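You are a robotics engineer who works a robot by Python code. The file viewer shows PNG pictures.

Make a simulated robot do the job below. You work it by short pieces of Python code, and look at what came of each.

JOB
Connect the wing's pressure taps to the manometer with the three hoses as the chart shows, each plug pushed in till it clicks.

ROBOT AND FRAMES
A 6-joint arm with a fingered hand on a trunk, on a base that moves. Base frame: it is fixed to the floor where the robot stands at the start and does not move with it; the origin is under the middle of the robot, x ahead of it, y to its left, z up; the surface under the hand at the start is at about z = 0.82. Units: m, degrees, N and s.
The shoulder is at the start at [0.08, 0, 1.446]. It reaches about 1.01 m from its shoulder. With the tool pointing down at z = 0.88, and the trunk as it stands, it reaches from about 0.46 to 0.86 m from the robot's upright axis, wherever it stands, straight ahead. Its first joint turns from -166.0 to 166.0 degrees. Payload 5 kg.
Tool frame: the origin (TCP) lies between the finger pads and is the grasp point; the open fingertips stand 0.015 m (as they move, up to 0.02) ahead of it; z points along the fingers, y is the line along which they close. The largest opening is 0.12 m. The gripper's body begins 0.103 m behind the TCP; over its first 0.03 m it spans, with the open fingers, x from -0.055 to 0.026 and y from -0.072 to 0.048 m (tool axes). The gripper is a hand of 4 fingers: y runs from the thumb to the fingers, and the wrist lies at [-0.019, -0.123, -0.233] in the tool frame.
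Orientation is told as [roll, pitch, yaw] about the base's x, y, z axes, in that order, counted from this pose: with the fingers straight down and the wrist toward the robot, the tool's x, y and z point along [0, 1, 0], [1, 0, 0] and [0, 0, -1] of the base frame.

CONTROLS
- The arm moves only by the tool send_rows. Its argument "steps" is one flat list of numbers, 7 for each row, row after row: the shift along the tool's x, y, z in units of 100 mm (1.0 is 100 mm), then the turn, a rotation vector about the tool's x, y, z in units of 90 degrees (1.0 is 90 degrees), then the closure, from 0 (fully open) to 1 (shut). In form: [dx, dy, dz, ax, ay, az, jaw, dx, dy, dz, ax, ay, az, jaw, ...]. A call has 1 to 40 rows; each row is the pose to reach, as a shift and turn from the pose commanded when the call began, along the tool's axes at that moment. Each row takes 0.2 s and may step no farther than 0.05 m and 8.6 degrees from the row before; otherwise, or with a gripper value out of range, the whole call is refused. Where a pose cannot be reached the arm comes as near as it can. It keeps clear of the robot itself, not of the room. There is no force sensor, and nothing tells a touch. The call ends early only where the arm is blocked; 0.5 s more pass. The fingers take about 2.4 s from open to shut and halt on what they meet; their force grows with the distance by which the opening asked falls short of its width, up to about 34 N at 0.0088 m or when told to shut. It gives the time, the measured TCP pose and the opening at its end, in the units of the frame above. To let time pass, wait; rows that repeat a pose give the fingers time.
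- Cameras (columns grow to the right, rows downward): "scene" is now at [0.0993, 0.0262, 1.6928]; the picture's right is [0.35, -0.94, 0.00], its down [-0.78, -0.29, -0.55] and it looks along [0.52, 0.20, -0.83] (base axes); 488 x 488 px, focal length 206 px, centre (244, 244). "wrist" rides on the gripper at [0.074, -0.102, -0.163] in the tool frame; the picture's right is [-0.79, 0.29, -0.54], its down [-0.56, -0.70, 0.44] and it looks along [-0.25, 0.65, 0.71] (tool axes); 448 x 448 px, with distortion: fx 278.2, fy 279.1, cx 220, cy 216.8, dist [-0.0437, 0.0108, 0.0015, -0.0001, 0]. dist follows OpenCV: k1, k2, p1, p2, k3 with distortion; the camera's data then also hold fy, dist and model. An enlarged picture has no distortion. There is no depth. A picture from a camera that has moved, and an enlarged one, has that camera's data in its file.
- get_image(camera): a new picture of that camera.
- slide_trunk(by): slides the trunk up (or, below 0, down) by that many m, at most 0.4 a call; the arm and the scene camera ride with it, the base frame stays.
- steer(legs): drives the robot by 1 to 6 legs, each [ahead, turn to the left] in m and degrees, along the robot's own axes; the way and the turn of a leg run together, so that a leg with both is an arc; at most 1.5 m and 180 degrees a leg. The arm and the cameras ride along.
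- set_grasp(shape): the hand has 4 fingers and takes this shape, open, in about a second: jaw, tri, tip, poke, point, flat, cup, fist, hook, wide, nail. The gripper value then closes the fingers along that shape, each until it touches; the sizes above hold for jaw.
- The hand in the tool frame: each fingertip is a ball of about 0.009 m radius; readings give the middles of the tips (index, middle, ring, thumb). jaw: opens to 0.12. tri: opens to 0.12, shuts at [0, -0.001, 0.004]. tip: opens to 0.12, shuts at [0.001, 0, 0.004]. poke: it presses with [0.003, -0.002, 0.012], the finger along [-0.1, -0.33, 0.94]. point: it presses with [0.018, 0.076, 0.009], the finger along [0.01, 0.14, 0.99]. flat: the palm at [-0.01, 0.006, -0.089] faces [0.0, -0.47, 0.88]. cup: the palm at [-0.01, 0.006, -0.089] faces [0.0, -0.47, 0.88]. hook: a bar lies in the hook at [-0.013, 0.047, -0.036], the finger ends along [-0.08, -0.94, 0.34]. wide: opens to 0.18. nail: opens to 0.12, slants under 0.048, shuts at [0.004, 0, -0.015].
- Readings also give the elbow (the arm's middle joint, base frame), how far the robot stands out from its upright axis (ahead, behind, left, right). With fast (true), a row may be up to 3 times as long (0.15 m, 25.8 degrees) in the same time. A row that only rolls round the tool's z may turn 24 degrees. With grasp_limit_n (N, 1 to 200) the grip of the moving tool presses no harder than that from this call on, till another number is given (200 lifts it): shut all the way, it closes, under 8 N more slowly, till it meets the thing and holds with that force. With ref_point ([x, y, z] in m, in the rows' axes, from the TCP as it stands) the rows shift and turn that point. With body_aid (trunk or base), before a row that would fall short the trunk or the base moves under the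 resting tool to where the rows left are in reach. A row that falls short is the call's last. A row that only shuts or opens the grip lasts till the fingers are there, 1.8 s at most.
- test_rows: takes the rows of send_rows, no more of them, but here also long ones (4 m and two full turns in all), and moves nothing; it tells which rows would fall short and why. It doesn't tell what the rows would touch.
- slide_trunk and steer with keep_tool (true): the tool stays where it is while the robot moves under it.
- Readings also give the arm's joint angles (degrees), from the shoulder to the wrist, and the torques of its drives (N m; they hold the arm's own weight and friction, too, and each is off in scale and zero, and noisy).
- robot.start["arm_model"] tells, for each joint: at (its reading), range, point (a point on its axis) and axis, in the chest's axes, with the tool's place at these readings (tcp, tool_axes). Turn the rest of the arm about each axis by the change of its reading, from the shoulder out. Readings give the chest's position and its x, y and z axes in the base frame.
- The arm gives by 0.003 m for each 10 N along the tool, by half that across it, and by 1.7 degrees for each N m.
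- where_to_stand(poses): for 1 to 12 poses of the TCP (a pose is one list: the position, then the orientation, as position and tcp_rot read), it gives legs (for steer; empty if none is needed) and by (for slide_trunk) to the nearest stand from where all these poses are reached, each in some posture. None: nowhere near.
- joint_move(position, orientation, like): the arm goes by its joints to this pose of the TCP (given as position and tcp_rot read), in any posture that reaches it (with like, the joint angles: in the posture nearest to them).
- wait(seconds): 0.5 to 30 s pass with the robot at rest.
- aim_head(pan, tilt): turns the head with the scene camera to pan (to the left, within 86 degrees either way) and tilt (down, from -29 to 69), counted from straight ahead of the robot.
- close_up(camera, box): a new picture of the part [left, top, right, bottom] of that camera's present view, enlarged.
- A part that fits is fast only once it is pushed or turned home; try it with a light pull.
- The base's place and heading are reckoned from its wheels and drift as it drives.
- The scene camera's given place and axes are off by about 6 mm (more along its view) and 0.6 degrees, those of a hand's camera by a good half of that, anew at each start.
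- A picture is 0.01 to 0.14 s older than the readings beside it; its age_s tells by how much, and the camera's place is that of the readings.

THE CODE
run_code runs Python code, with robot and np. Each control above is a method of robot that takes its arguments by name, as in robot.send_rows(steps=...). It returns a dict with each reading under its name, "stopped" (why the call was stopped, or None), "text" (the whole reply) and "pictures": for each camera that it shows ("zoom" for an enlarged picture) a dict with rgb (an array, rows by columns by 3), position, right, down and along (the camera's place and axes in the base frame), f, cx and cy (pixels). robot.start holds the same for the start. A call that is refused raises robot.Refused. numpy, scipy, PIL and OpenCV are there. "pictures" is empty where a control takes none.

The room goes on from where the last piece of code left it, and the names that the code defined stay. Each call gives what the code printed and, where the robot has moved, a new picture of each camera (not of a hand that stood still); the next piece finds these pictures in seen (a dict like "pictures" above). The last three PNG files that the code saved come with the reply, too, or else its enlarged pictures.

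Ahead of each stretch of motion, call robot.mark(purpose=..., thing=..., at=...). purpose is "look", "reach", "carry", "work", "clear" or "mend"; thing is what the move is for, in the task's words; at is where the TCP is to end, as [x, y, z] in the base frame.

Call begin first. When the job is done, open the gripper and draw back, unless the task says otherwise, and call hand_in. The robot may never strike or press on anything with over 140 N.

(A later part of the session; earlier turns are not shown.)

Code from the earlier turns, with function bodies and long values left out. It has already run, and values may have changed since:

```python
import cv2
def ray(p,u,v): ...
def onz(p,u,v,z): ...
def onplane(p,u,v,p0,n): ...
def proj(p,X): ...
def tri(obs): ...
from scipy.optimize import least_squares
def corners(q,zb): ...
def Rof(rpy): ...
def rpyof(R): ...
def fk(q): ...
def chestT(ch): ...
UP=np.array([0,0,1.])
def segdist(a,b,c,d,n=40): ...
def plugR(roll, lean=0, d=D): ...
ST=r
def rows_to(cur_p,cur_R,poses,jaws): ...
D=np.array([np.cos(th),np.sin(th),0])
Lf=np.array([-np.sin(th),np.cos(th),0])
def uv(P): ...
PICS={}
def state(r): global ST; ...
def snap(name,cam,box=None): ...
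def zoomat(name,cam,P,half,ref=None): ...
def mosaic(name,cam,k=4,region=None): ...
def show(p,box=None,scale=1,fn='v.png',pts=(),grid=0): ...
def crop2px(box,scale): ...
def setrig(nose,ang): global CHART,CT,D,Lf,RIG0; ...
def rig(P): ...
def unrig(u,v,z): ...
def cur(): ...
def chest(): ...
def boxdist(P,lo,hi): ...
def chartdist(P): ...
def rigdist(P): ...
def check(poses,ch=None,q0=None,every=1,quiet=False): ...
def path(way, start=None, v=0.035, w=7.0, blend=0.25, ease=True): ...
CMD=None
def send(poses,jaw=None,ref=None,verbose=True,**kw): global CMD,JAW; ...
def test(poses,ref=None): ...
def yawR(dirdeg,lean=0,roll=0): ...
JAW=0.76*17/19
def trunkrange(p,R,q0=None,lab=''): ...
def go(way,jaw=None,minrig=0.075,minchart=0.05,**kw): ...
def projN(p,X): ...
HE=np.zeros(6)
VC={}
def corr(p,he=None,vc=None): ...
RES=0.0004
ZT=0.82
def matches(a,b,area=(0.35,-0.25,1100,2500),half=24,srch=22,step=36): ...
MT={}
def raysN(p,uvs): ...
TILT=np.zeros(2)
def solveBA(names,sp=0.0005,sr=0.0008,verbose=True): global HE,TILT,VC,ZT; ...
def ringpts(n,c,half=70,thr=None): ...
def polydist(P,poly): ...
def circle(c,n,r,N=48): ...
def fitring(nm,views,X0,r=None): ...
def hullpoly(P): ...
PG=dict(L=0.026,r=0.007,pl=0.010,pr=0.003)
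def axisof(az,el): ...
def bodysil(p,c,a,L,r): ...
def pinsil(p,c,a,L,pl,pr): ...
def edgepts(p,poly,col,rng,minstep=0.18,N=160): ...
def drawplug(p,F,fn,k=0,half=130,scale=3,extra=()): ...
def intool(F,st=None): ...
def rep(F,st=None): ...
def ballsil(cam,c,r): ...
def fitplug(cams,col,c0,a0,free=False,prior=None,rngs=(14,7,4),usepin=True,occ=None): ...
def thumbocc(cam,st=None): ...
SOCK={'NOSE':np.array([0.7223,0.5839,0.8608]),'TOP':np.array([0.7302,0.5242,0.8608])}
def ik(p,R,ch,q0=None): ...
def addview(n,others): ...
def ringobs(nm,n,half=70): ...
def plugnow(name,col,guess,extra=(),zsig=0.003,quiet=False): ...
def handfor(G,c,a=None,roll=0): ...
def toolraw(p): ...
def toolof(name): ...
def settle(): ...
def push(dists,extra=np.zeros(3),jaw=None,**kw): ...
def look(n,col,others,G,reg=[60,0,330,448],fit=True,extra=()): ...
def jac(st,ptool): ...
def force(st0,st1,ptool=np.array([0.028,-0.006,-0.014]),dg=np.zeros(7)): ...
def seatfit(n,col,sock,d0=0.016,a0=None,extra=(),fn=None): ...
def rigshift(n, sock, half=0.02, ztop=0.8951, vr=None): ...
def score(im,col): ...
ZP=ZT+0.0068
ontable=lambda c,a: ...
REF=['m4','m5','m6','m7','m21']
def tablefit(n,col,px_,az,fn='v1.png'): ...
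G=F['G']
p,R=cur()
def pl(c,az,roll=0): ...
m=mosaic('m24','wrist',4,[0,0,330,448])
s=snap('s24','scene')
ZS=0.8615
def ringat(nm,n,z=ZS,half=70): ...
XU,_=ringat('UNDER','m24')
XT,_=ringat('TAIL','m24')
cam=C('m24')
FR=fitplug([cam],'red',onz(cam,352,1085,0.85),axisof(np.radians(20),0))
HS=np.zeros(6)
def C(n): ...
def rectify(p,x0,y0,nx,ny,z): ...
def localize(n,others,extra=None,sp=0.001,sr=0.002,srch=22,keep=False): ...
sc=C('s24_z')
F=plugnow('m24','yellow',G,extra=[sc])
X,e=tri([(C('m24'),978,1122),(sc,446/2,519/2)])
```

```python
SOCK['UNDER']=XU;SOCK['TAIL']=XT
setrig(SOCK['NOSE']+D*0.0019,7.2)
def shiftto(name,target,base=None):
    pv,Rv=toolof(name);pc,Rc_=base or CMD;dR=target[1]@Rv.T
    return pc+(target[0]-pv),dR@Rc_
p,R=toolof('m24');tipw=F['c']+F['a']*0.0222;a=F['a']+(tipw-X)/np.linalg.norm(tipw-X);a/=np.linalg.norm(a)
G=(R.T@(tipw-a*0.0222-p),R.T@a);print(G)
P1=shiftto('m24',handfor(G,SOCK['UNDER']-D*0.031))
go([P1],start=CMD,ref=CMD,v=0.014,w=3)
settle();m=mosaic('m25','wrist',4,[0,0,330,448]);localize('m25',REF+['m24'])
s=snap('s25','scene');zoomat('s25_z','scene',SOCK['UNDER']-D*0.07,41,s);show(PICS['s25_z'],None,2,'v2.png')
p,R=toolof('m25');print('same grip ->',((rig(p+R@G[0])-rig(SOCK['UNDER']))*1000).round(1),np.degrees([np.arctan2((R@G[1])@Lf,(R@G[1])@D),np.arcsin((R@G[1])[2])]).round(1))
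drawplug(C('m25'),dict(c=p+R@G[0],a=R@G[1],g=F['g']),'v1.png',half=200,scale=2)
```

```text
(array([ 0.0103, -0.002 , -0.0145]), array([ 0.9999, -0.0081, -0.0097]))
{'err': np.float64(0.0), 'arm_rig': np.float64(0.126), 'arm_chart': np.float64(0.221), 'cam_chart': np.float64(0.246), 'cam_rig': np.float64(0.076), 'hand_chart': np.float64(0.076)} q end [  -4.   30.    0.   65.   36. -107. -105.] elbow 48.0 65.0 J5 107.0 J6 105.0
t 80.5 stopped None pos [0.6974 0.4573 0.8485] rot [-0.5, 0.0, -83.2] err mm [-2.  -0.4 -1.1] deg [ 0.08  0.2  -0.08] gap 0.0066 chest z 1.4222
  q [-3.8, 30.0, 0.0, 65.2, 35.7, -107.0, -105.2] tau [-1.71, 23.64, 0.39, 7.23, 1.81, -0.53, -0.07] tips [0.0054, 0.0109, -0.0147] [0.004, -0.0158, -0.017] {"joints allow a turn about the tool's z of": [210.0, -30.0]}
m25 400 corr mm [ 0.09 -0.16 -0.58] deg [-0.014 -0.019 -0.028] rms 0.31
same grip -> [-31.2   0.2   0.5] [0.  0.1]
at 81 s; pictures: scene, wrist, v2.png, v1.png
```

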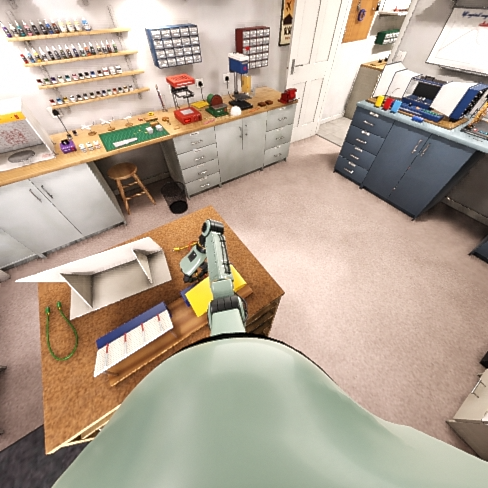

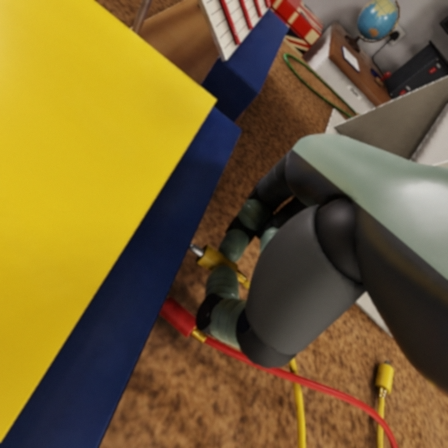

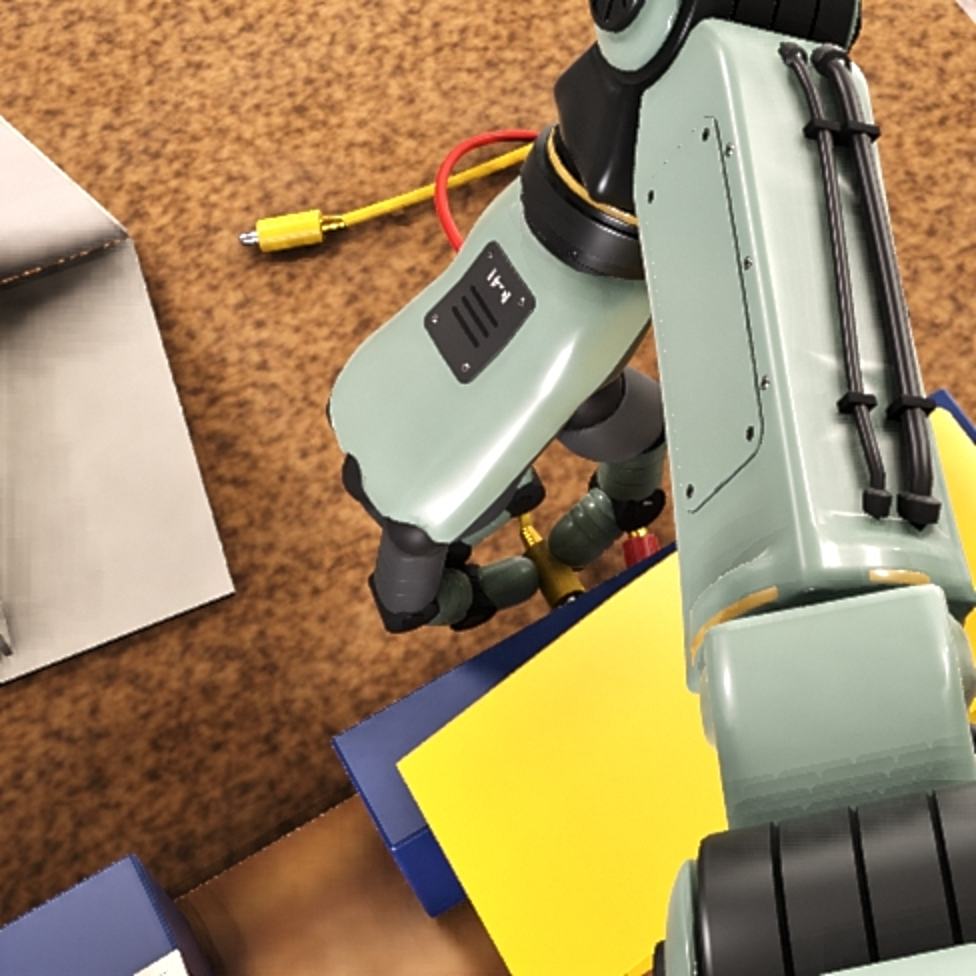

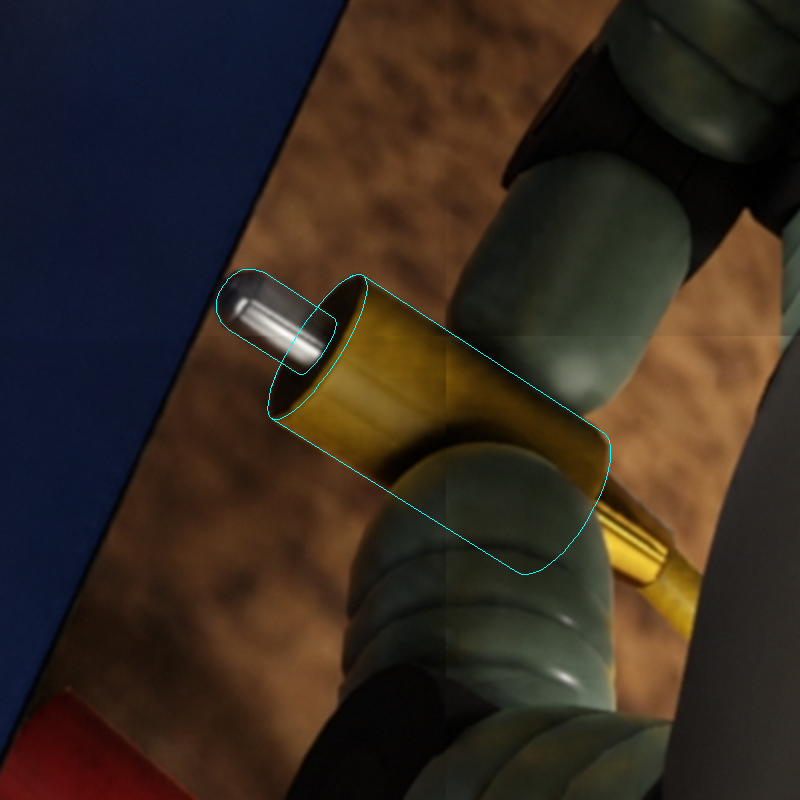

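```python
def seat(nm,col,st0,name,refs,d0=0.013,dg=-0.6):
    settle();mosaic(name,'wrist',4,[60,0,330,448]);localize(name,refs)
    force(st0,PICS[name]['st'],dg=np.array([0,dg,0,0,0,0,0]));print('rig edge',rigshift(name,SOCK[nm]))
    return seatfit(name,col,SOCK[nm],d0,fn='v1.png')
robot.mark(purpose='work',thing='push the yellow plug into the UNDER tap',at=[float(x) for x in CMD[0]+D*0.022])
st0=dict(ST);print('rig edge',rigshift('m25',SOCK['UNDER']))
push([0.004,0.008,0.011,0.0135],extra=-UP*0.0005-Lf*0.0002);force(st0,ST)
push([0.003,0.006,0.009,0.012,0.013],grasp_limit_n=34)
F=seat('UNDER','yellow',st0,'m26',REF+['m24'])
```

```text
rig edge (np.float64(0.9), 22)
t 81.7 stopped None pos [0.7105 0.4592 0.8485] rot [-0.4, 0.0, -83.2] err mm [-2.3  0.  -0.6] deg [ 0.1   0.1  -0.08] gap 0.0065 chest z 1.4223
  q [-3.3, 28.0, 0.0, 68.6, 35.9, -108.5, -104.7] tau [-0.4, 21.4, 0.96, 6.14, 1.0, -1.2, 0.11] tips [0.0054, 0.0109, -0.0147] [0.003, -0.0152, -0.0166] {"joints allow a turn about the tool's z of": [210.0, -20.0]}
force on hand u,v,z [-3.8 -1.7  1.5] resid [ 0.09  0.06 -0.09 -0.06  0.07  0.15]
t 83.1 stopped None pos [0.7182 0.4596 0.8489] rot [-0.5, 0.1, -83.1] err mm [-7.5 -1.2 -0.2] deg [0.18 0.21 0.02] gap 0.0055 chest z 1.4228
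  q [-3.0, 26.6, 0.0, 71.0, 35.9, -109.4, -104.6] tau [1.68, 14.45, 0.55, 3.4, -0.59, -3.21, 0.39] tips [0.0054, 0.0109, -0.0147] [0.0026, -0.014, -0.017] {"joints allow a turn about the tool's z of": [200.0, -10.0]}
m26 400 corr mm [ 0.27 -0.03 -0.2 ] deg [ 0.105 -0.026 -0.232] rms 0.39
force on hand u,v,z [-13.7  -4.1   5.4] resid [ 0.02  0.11 -0.11 -0.15  0.11  0.24]
rig edge (np.float64(1.1), 23)
m26 centre rel. port mm [-12.6  -0.1   0. ] shoulder gap mm -0.3 az/el [ 0.6 -0.2] [(21, 0)] 0.33
at 83 s; pictures: scene, wrist, v1.png
```

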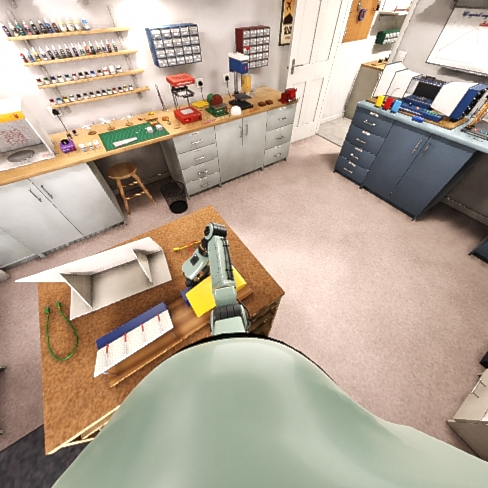

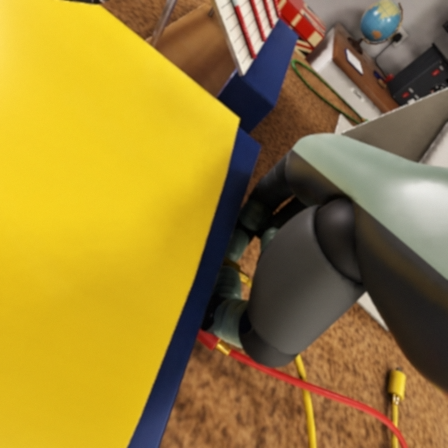

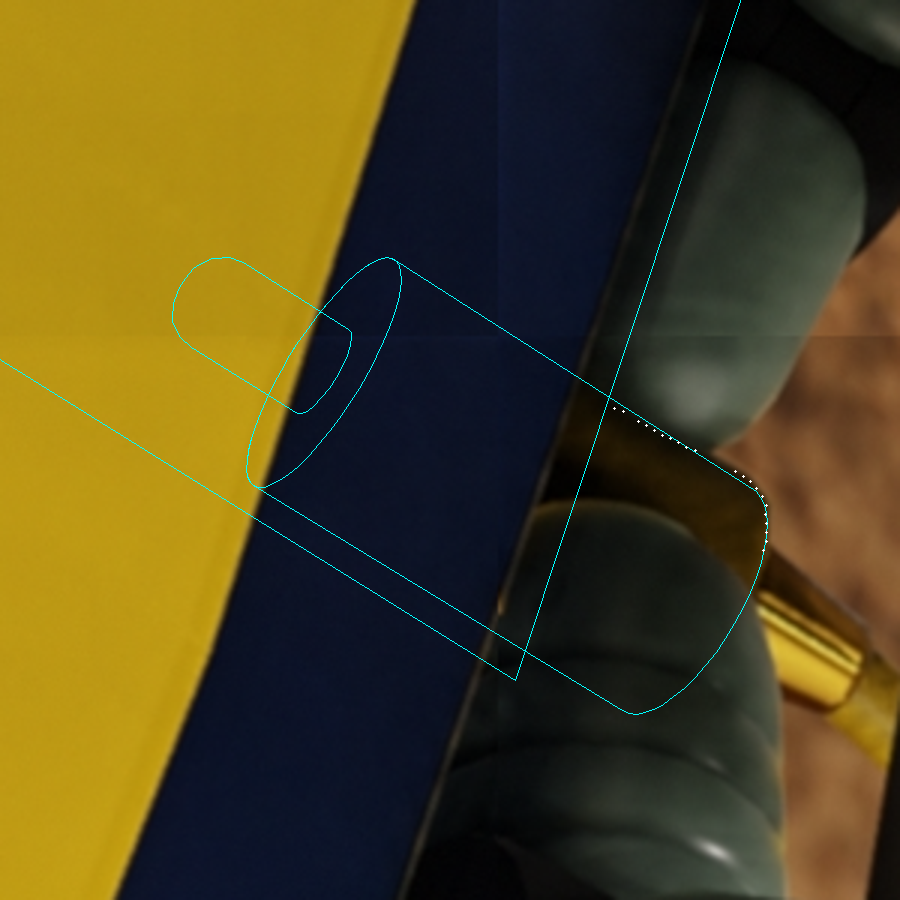

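```python
robot.mark(purpose='work',thing='light pull on the yellow plug in the UNDER tap',at=[float(x) for x in CMD[0]-D*0.012])
push([-0.004,-0.008,-0.011,-0.012],grasp_limit_n=22)
F=seat('UNDER','yellow',st0,'m27',REF+['m24'])
```

```text
t 84.2 stopped None pos [0.7163 0.46   0.8486] rot [-0.2, 0.1, -83.0] err mm [ 2.5  0.7 -0.5] deg [ 0.22 -0.08  0.12] gap 0.0056 chest z 1.4231
  q [-3.2, 27.7, 0.0, 69.1, 35.7, -109.0, -105.0] tau [-1.25, 26.88, 0.61, 7.57, 2.5, 0.93, -0.37] tips [0.0052, 0.0098, -0.0155] [0.005, -0.0141, -0.017] {"joints allow a turn about the tool's z of": [210.0, -20.0]}
m27 400 corr mm [ 0.08 -0.51 -0.96] deg [-0.002  0.022 -0.002] rms 0.35
force on hand u,v,z [ 6.1 -0.5  0. ] resid [ 0.88  0.59 -0.92  0.35 -0.01 -0.04]
rig edge (np.float64(1.1), 23)
m27 centre rel. port mm [-12.5   0.9  -0.2] shoulder gap mm -0.3 az/el [-3.4  0.6] [(29, 0)] 0.77
at 84 s; pictures: scene, wrist, v1.png
```

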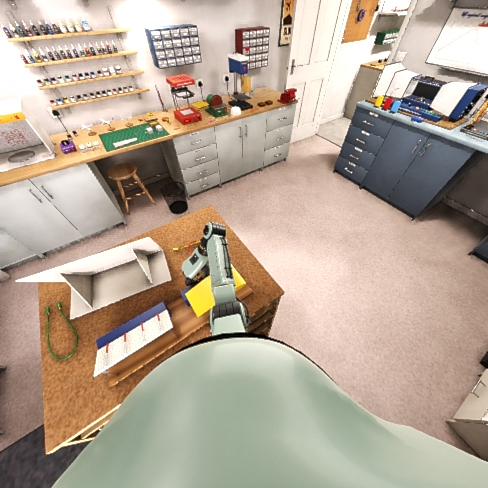

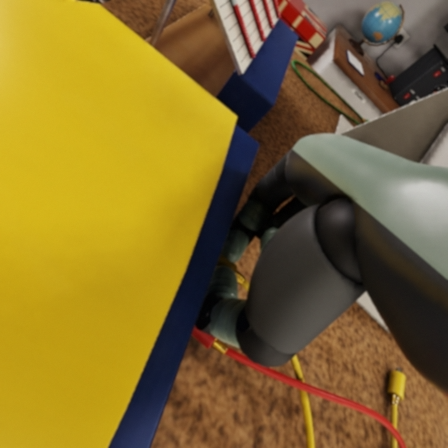

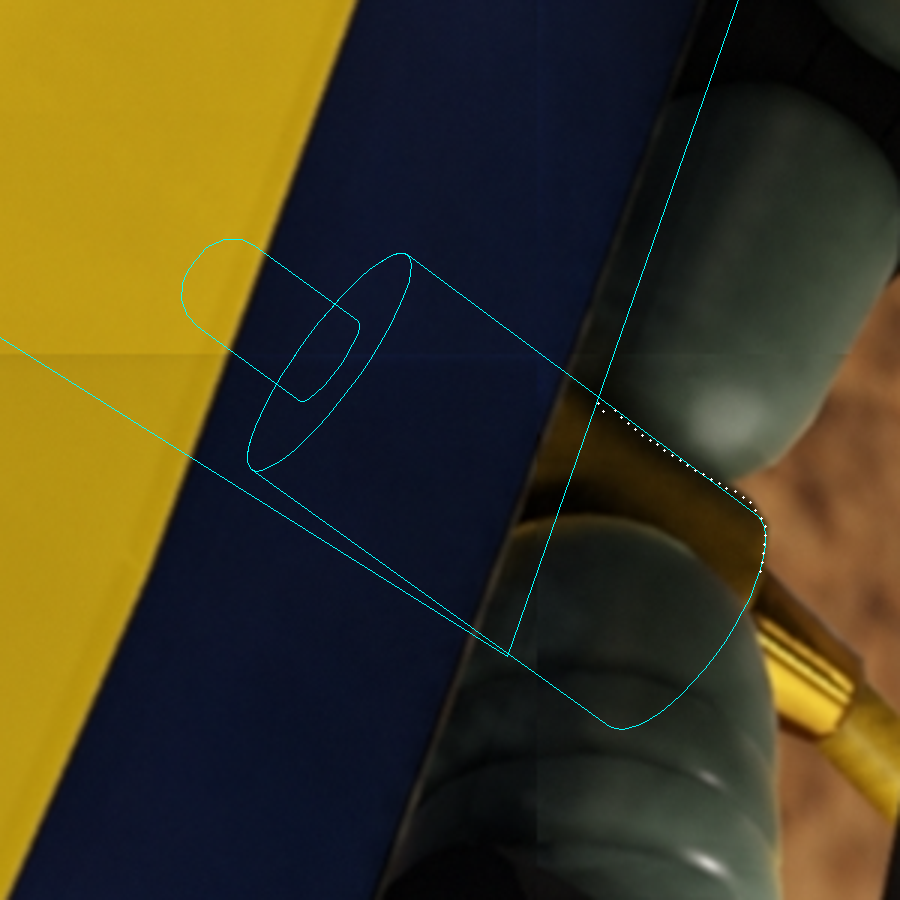

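```python
s=snap('s27','scene');zoomat('s27_z','scene',[0.56,0.45,0.83],41,s);localize('s27_z',['m4','m5','m6','m7','m21','m24'],sp=0.006,sr=0.01,srch=55)
sc=C('s27_z');VC['s25_z']=VC['s27_z'];c0=onz(C('s25_z'),290/2,231/2,ZP);print(c0)
FY2=fitplug([sc,C('m27')],'yellow',c0,axisof(np.radians(-100),0),prior=ontable);print(FY2['c'],np.degrees(np.arctan2(FY2['a'][1],FY2['a'][0])),FY2['n']);drawplug(sc,FY2,'v1.png',half=60,scale=6)
az=np.degrees(np.arctan2(FY2['a'][1],FY2['a'][0]));Rg=yawR(az+2);tp=FY2['c']-Rg@np.array([0.009,-0.0005,0]);tp[2]=0.814
for h in [0,0.025,0.05]: check([(tp+UP*h,Rg)])
show(PICS['s27_z'],None,2,'v2.png')
```

```text
s27_z 400 corr mm [-3.08  0.6  -0.32] deg [-0.413  0.306 -0.093] rms 0.17
[0.4757 0.4182 0.8278]
[0.4743 0.4172 0.8278] -106.67117013647787 [(139, 45), (0, 0)]
{'err': np.float64(0.0), 'arm_rig': np.float64(0.138), 'arm_chart': np.float64(0.067), 'cam_chart': np.float64(0.025), 'cam_rig': np.float64(0.157), 'hand_chart': np.float64(0.038)} q end [-20.  41.   0.  39. -13. -45.  22.] elbow 39.0 39.0 J5 45.0 J6 22.0
{'err': np.float64(0.0), 'arm_rig': np.float64(0.149), 'arm_chart': np.float64(0.064), 'cam_chart': np.float64(0.012), 'cam_rig': np.float64(0.182), 'hand_chart': np.float64(0.03)} q end [-20.  40.   0.  46. -12. -51.  20.] elbow 46.0 46.0 J5 51.0 J6 20.0
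{'err': np.float64(0.0), 'arm_rig': np.float64(0.157), 'arm_chart': np.float64(0.064), 'cam_chart': np.float64(0.0), 'cam_rig': np.float64(0.207), 'hand_chart': np.float64(0.026)} q end [-20.  39.   0.  52. -11. -55.  19.] elbow 52.0 52.0 J5 55.0 J6 19.0
at 84 s; pictures: v1.png, v2.png
```

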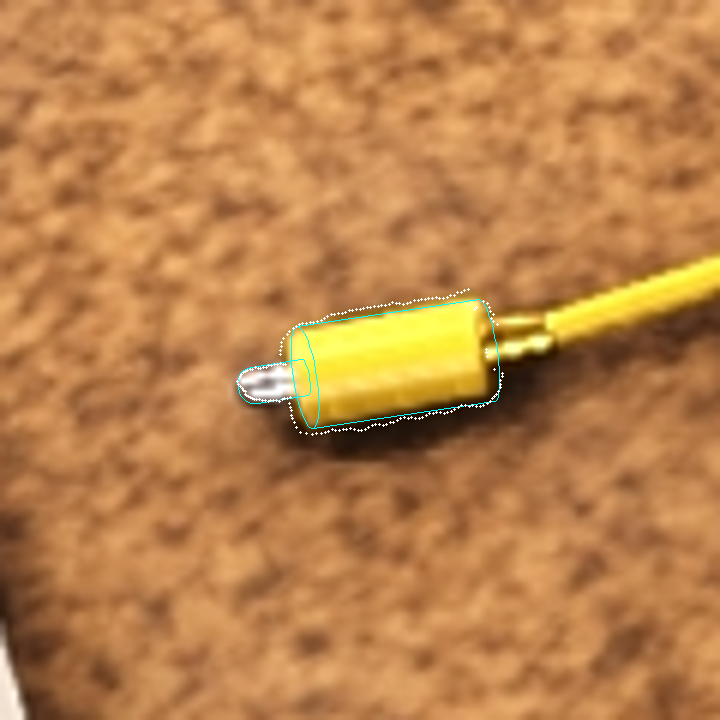

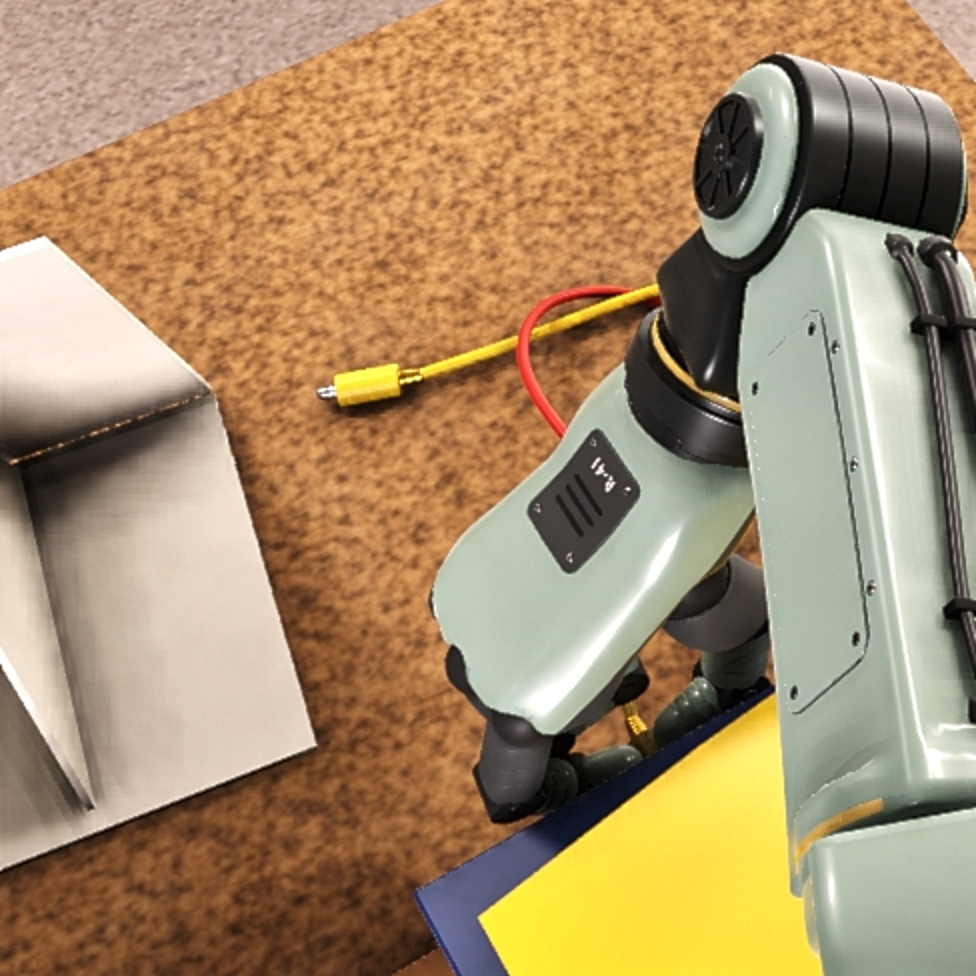

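```python
robot.mark(purpose='clear',thing='yellow plug in the UNDER tap',at=[0.70,0.46,0.89])
p,R=CMD
send([(p+D*0.003,R),(p+D*0.003,R),(p+D*0.002+UP*0.008,R),(p+UP*0.022,R)],[1.0,0.77,0.77,0.77],ref=CMD)
Rg=yawR(-82);a=FY2['a'];rt=np.array([a[1],-a[0],0])
tip=FY2['c']+rt*0.0195+a*0.002
tp=tip-Rg@np.array([0.0034,0.0234,0]);tp[2]=0.817;pd_=axisof(np.radians(-7),0);print(tp)
robot.mark(purpose='reach',thing='second yellow hose plug',at=[float(x) for x in tp+pd_*0.038])
p,R=cur()
ps=path([(p+np.array([-0.03,0.005,0.025]),yawR(-2)),(np.array([0.57,0.49,0.895]),yawR(-50)),(tp+np.array([0.016,0.04,0.04]),Rg),(tp+np.array([0.002,0.012,0.017]),Rg)],v=0.028,w=7)
ps+=[(tp+np.array([0,0.004,0.008]),Rg),(tp,Rg)]+[(tp+pd_*l+UP*h,Rg) for l,h in [(0.006,-0.001),(0.014,-0.001),(0.023,-0.001),(0.031,-0.0015),(0.037,-0.002),(0.038,-0.0025)]]
W,Q=check(ps);t=test(ps);print(t,len(ps))
if t=='every row is in reach' and W['cam_chart']>0.04:
    send(ps,[0.78]*len(ps))
    settle();m=mosaic('m28','wrist',4,[60,110,330,448]);show(m,[500,700,1200,1500],1.3,'v2.png',grid=50)
```

```text
t 86.5 stopped None pos [0.7113 0.4597 0.8697] rot [-0.4, 0.3, -82.8] err mm [-2.5  0.4 -1.4] deg [0.39 0.14 0.32] gap 0.0282 chest z 1.4223
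  q [-3.4, 28.0, 0.0, 72.2, 36.5, -111.5, -102.8] tau [-0.4, 24.43, 0.03, 6.49, 1.56, -0.38, -0.11] tips [0.0038, 0.0233, -0.0145] [0.0023, -0.0248, -0.0169] {"joints allow a turn about the tool's z of": [200.0, -10.0]}
[0.4778 0.4275 0.817 ]
{'err': np.float64(0.0), 'arm_rig': np.float64(0.119), 'arm_chart': np.float64(0.114), 'cam_chart': np.float64(0.051), 'cam_rig': np.float64(0.105), 'hand_chart': np.float64(0.032)} q end [-16.  33.   0.  55.   9. -51. -15.] elbow 39.0 72.0 J5 111.0 J6 100.0
every row is in reach 24
t 91.6 stopped None pos [0.517  0.4229 0.8162] rot [-0.1, -0.1, -172.4] err mm [1.5 0.1 1.7] deg [ 0.09  0.11 -0.4 ] gap 0.0268 chest z 1.4223
  q [-15.8, 32.4, 0.0, 55.4, 8.6, -51.3, -14.3] tau [-0.2, 27.77, 0.73, 8.51, 0.54, 0.73, -0.11] tips [0.0043, 0.0219, -0.0153] [0.0027, -0.0241, -0.0157] {"joints allow a turn about the tool's z of": [70.0, -40.0]}
at 92 s; pictures: scene, wrist, v2.png
```

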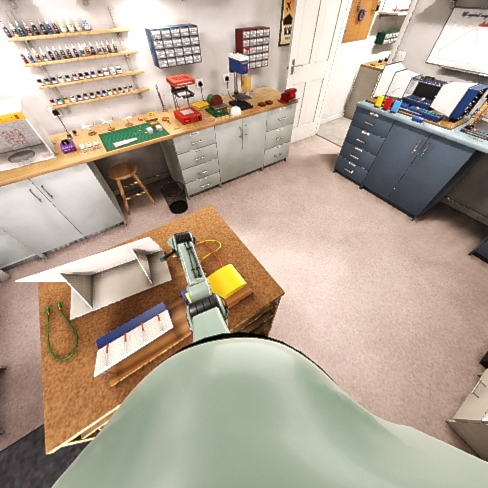

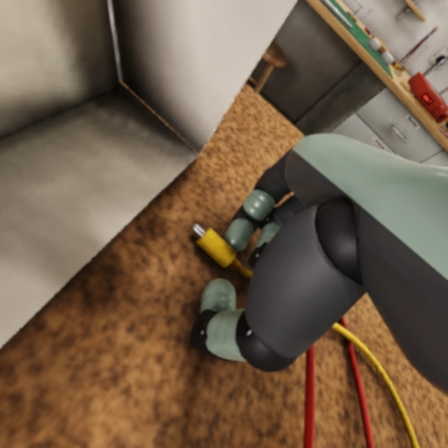

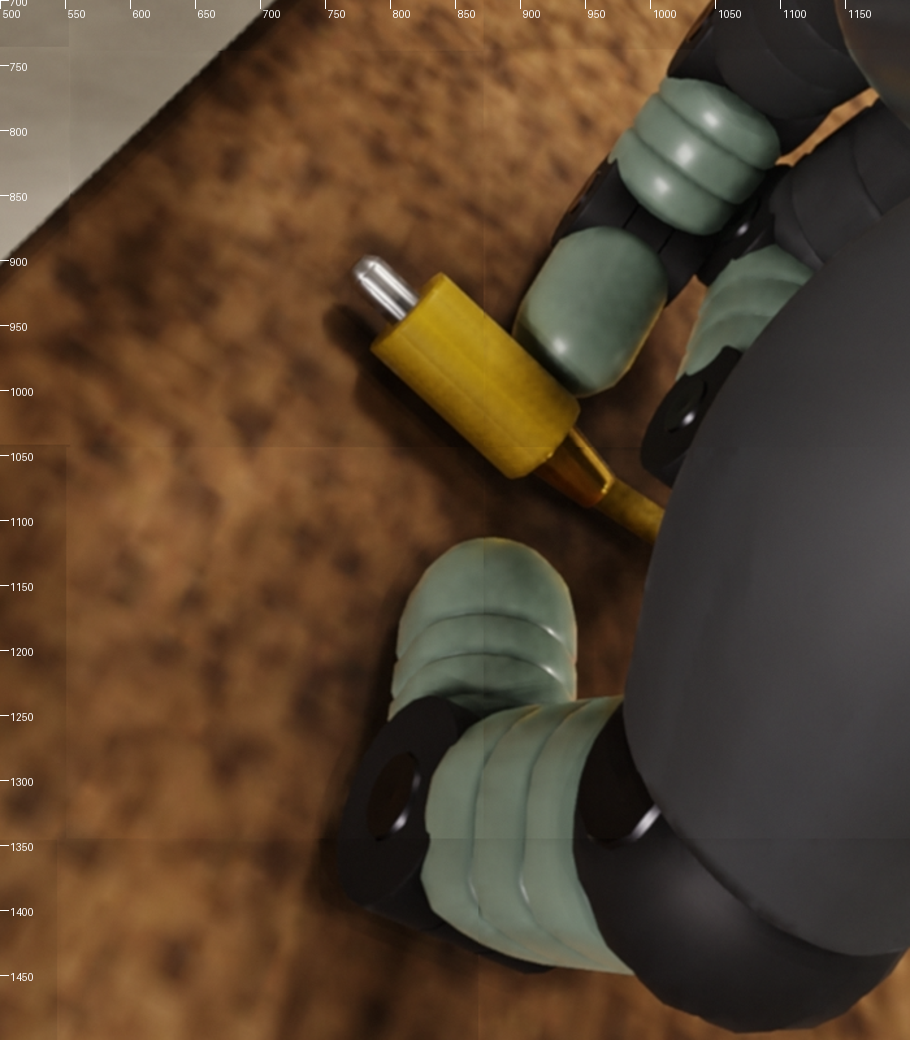

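```python
localize('m28',REF+['m24'])
F=tablefit('m28','yellow',(866,988),-92)
def squareup(F,name,yaw=2.0,x=0.009,y=0.004,z=0.8132):
    # hand pose that has the lying plug at (x,y) with the given yaw, and the tool at height z (picture frame)
    az=np.degrees(np.arctan2(F['a'][1],F['a'][0]));R=yawR(az+yaw);p=F['c']-R@np.array([x,y,0]);p[2]=z
    return shiftto(name,(p,R))
P1=squareup(F,'m28',yaw=1.5,y=0.004);print(P1[0]-CMD[0],rpyof(P1[1]));check([P1]);
```

```text
m28 127 corr mm [ 0.01 -0.05 -0.5 ] deg [-0.057 -0.089  0.063] rms 0.59
world [0.5094 0.408  0.8278] az -93.8 | tool mm [ 14.6   9.  -14.2] yaw/pitch [11.5 -0.7] [(118, 38)] 0.38 [25.7   7.38  9.3   2.72] tool z 0.8136
[-0.0025 -0.0068 -0.0004] [  0.0686   0.256  177.988 ]
{'err': np.float64(0.0), 'arm_rig': np.float64(0.118), 'arm_chart': np.float64(0.098), 'cam_chart': np.float64(0.072), 'cam_rig': np.float64(0.158), 'hand_chart': np.float64(0.034)} q end [-18.  32.   0.  55.  -1. -51.   1.] elbow 55.0 55.0 J5 51.0 J6 1.0
at 92 s; pictures: v1.png
```

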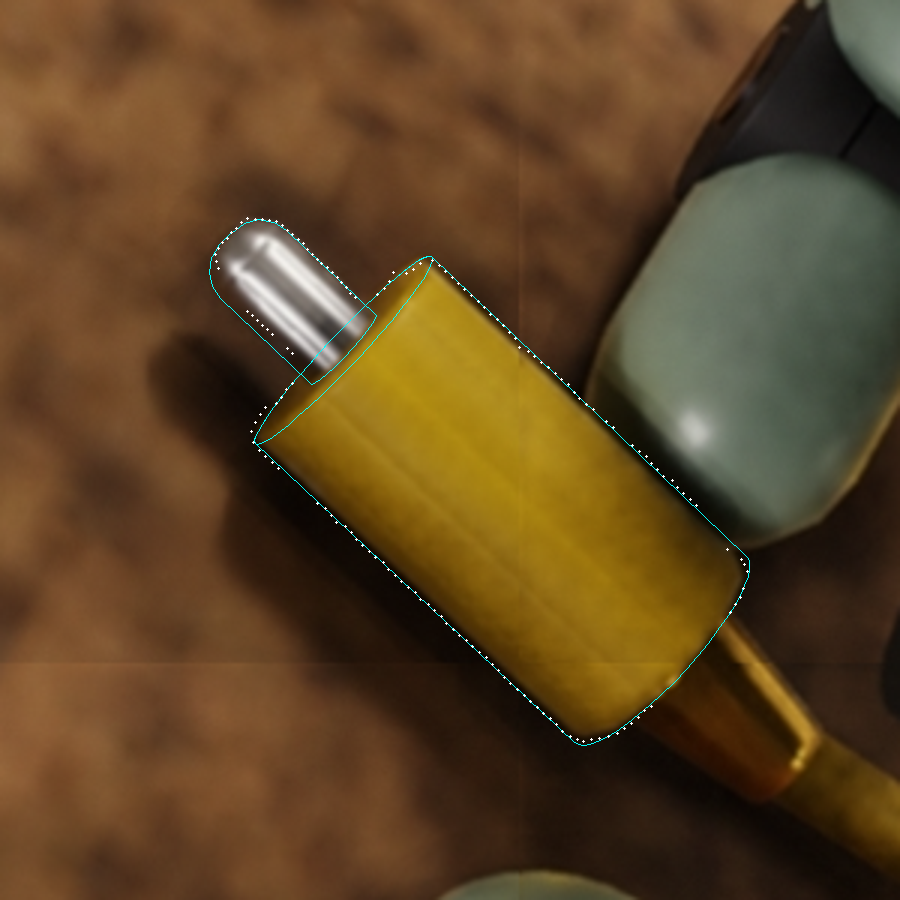

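```python
P1=squareup(F,'m28',yaw=-0.5,y=0.004)
ps=path([P1],start=CMD,v=0.004,w=5,ease=False);check(ps)
send(ps+[ps[-1]],[JAW]*len(ps)+[1.0],ref=CMD,grasp_limit_n=5)
send([CMD],1.0,ref=CMD,grasp_limit_n=25)
settle();m=mosaic('m29','wrist',4,[60,110,330,448]);localize('m29',REF+['m24'])
F=tablefit('m29','yellow',(875,1045),-88);G=F['G']
cam=C('m24')
for nm,v in zip('ABCD',[-0.31,-0.37,-0.43,-0.49]): SOCK[nm]=unrig(0,v,ZS)
for nm,px_ in [('A',(707,180)),('B',(770,98)),('C',(820,33))]:
    X=onz(cam,*px_,ZS);SOCK[nm]=X;print(nm,(rig(X)*1000).round(1))
    try: ringat(nm,'m24',half=45)
    except Exception as e: print(e)
for nm in ['NOSE','TOP','UNDER','TAIL']: print(nm,(rig(SOCK[nm])*1000).round(1))
X,e=tri([(C('m24'),726,102),(C('m7'),924,122),(C('m5'),502,469)]);print('man corner',rig(X)*1000,e)
show(PICS['m7'],[760,0,1100,300],3,'v2.png',grid=20);show(PICS['m5'],[330,100,680,600],2,'v3.png',grid=20)
```

```text
{'err': np.float64(0.0), 'arm_rig': np.float64(0.118), 'arm_chart': np.float64(0.095), 'cam_chart': np.float64(0.07), 'cam_rig': np.float64(0.155), 'hand_chart': np.float64(0.033)} q end [-19.  32.   0.  56.  -3. -51.   5.] elbow 55.0 56.0 J5 51.0 J6 8.0
t 94.2 stopped None pos [0.5137 0.4158 0.8146] rot [0.2, 0.4, 175.9] err mm [ 0.5 -0.   0.5] deg [-0.14 -0.13 -0.09] gap 0.0093 chest z 1.4223
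  q [-18.8, 32.0, 0.0, 56.1, -2.7, -51.6, 4.6] tau [-0.51, 27.27, 0.83, 8.83, -0.04, 0.93, -0.1] tips [0.0055, 0.0124, -0.0157] [0.0032, -0.0159, -0.0167] {"joints allow a turn about the tool's z of": [60.0, -50.0]}
t 94.9 stopped None pos [0.5134 0.4158 0.815 ] rot [0.1, 0.3, 175.9] err mm [ 0.2 -0.   0.9] deg [-0.03 -0.04 -0.09] gap 0.006 chest z 1.4223
  q [-18.8, 32.0, 0.0, 56.2, -2.7, -51.6, 4.6] tau [-1.36, 26.66, 0.56, 8.71, -0.11, 0.8, -0.01] tips [0.0047, 0.0108, -0.0145] [0.0023, -0.0142, -0.0171] {"joints allow a turn about the tool's z of": [60.0, -50.0]}
m29 119 corr mm [-0.73 -1.35 -0.57] deg [-0.008  0.01   0.049] rms 0.37
world [0.5161 0.4046 0.8278] az -88.7 | tool mm [ 12.1  -2.6 -14.3] yaw/pitch [-5.3 -0.7] [(94, 41)] 0.47 [25.7   7.39  9.25  2.55] tool z 0.8135
A [   0.1 -319.7  861.5]
A m24 pred [707. 180.] seen [708.1 178.6] [ 6.3 85. ] [ 6.1 79.3] rig mm [   0.1 -320.5  861.5]
B [   0.  -379.9  861.5]
B m24 pred [770.  98.] seen [771.   96.2] [ 5.  79.4] [ 4.5 72.2] rig mm [   0.1 -381.3  861.5]
C [  -0.  -440.7  861.5]
C m24 pred [820.  33.] seen [821.2  29.9] [ 4.3 74.6] [ 3.5 66.4] rig mm [   0.2 -443.3  861.5]
NOSE [ -1.9  -0.  861.6]
TOP [ -1.6 -60.  861.5]
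UNDER [  -0.  -119.9  861.5]
TAIL [  -0.  -179.8  861.5]
man corner [   1.3396 -287.0855  893.3662] [0.0007, 0.001, 0.0003]
at 95 s; pictures: scene, wrist, v1.png, v2.png, v3.png
```

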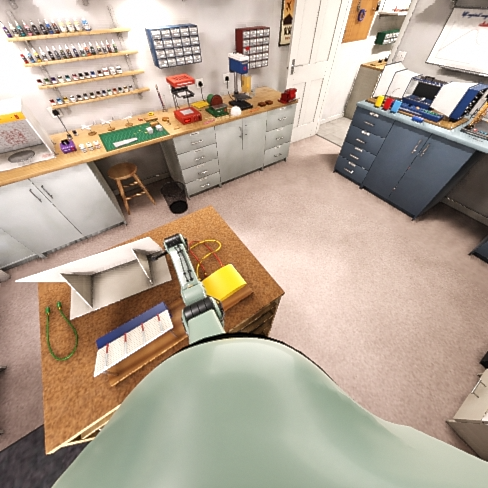

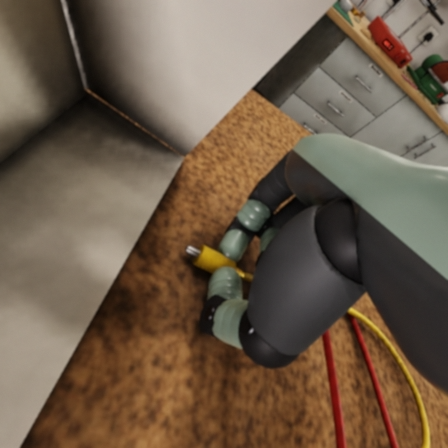

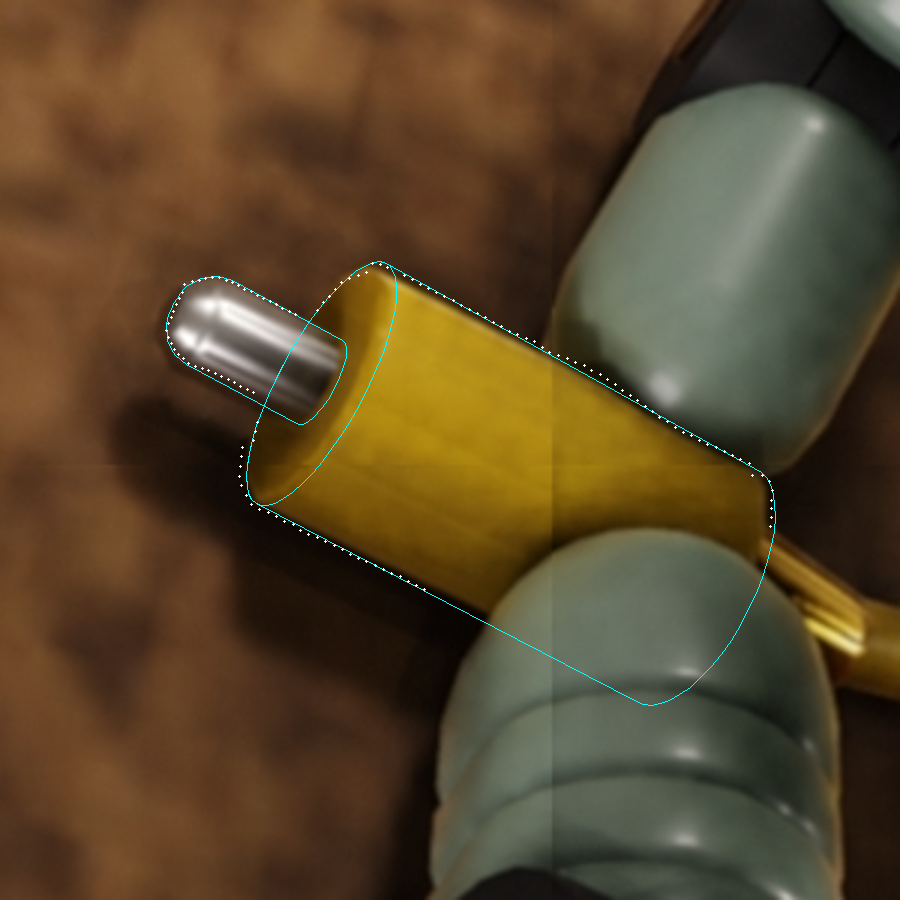

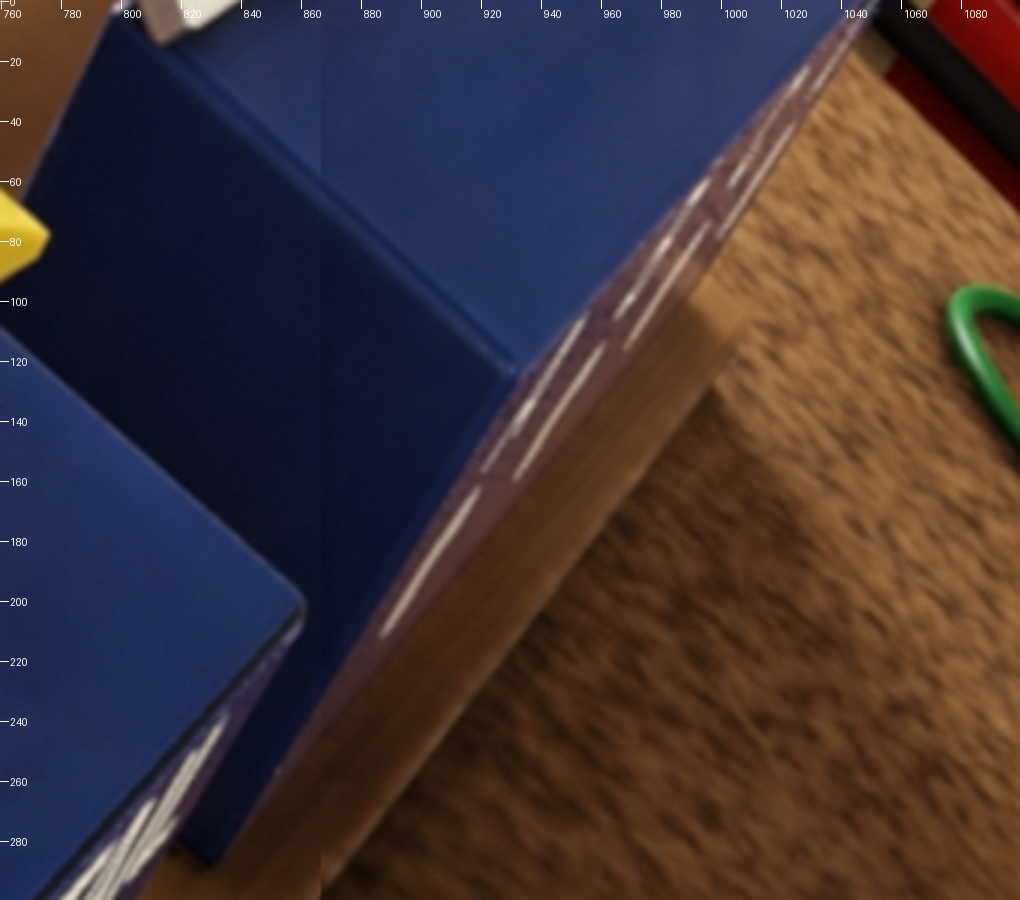

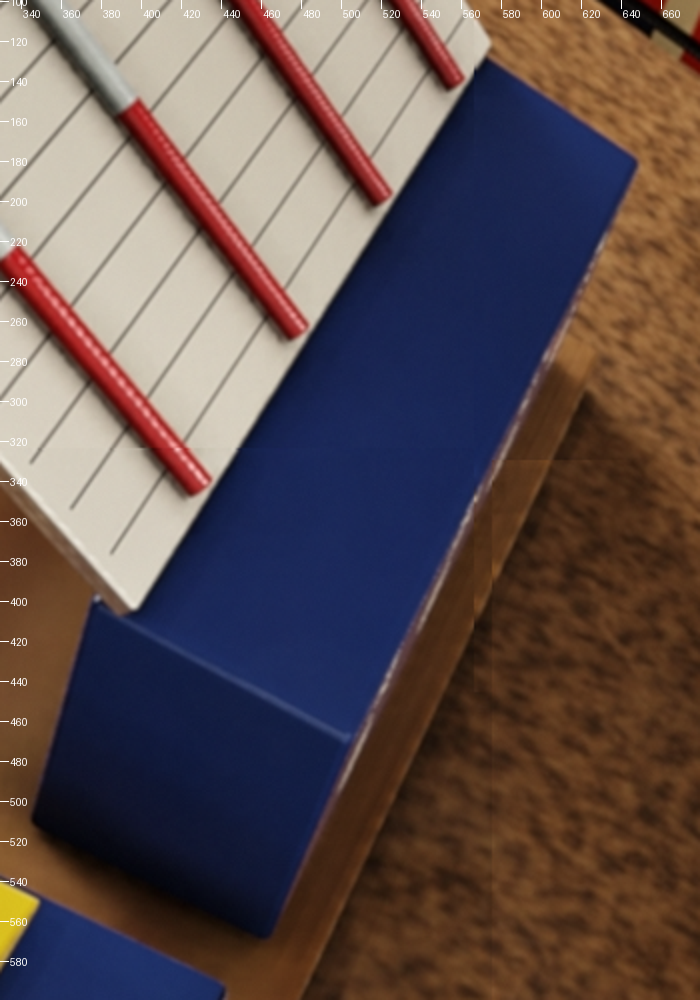

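```python
for nm,v in zip('ABCD',[-0.320,-0.380,-0.440,-0.500]): SOCK[nm]=unrig(0,v,ZS)
SOCK['NOSE']=unrig(0,0,ZS);SOCK['TOP']=unrig(0,-0.060,ZS)
robot.mark(purpose='mend',thing='second yellow hose plug: grip nearer its middle',at=[0.513,0.411,0.8145])
p,R=CMD;q=p+R@np.array([0.0047,-0.0005,0])
send([(p,R),(p+R@np.array([0.003,0,0]),R),(q,R),(q,R)],[0.84,0.84,0.84,1.0],ref=CMD,grasp_limit_n=5)
send([CMD],1.0,ref=CMD,grasp_limit_n=25)
settle();m=mosaic('m30','wrist',4,[60,110,330,448]);localize('m30',REF+['m24'])
F=tablefit('m30','yellow',(875,1045),-88);G=F['G']
```

```text
t 97.9 stopped None pos [0.5139 0.411  0.8151] rot [0.1, 0.3, 175.9] err mm [ 0.5 -0.1  1. ] deg [-0.03 -0.04 -0.09] gap 0.0094 chest z 1.4223
  q [-19.3, 31.9, 0.0, 56.2, -3.1, -51.5, 5.3] tau [-0.75, 26.45, 0.77, 8.26, -0.08, 0.65, -0.02] tips [0.0044, 0.0123, -0.0149] [0.0026, -0.0166, -0.0173] {"joints allow a turn about the tool's z of": [60.0, -50.0]}
t 98.6 stopped None pos [0.5139 0.4109 0.8151] rot [0.1, 0.3, 175.9] err mm [ 0.5 -0.2  1. ] deg [-0.03 -0.04 -0.09] gap 0.0065 chest z 1.4223
  q [-19.3, 31.9, 0.0, 56.2, -3.1, -51.6, 5.3] tau [-0.52, 26.79, 0.02, 7.92, -0.24, 0.78, -0.03] tips [0.0069, 0.0108, -0.0143] [0.002, -0.014, -0.0166] {"joints allow a turn about the tool's z of": [60.0, -50.0]}
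m30 104 corr mm [ 0.54 -0.41 -1.78] deg [-0.092 -0.059 -0.03 ] rms 0.63
world [0.5163 0.4022 0.8278] az -84.1 | tool mm [  9.5  -2.1 -14.9] yaw/pitch [-10.   -0.8] [(82, 39)] 0.63 [25.7   7.38  9.23  2.53] tool z 0.8129
at 99 s; pictures: scene, wrist, v1.png
```

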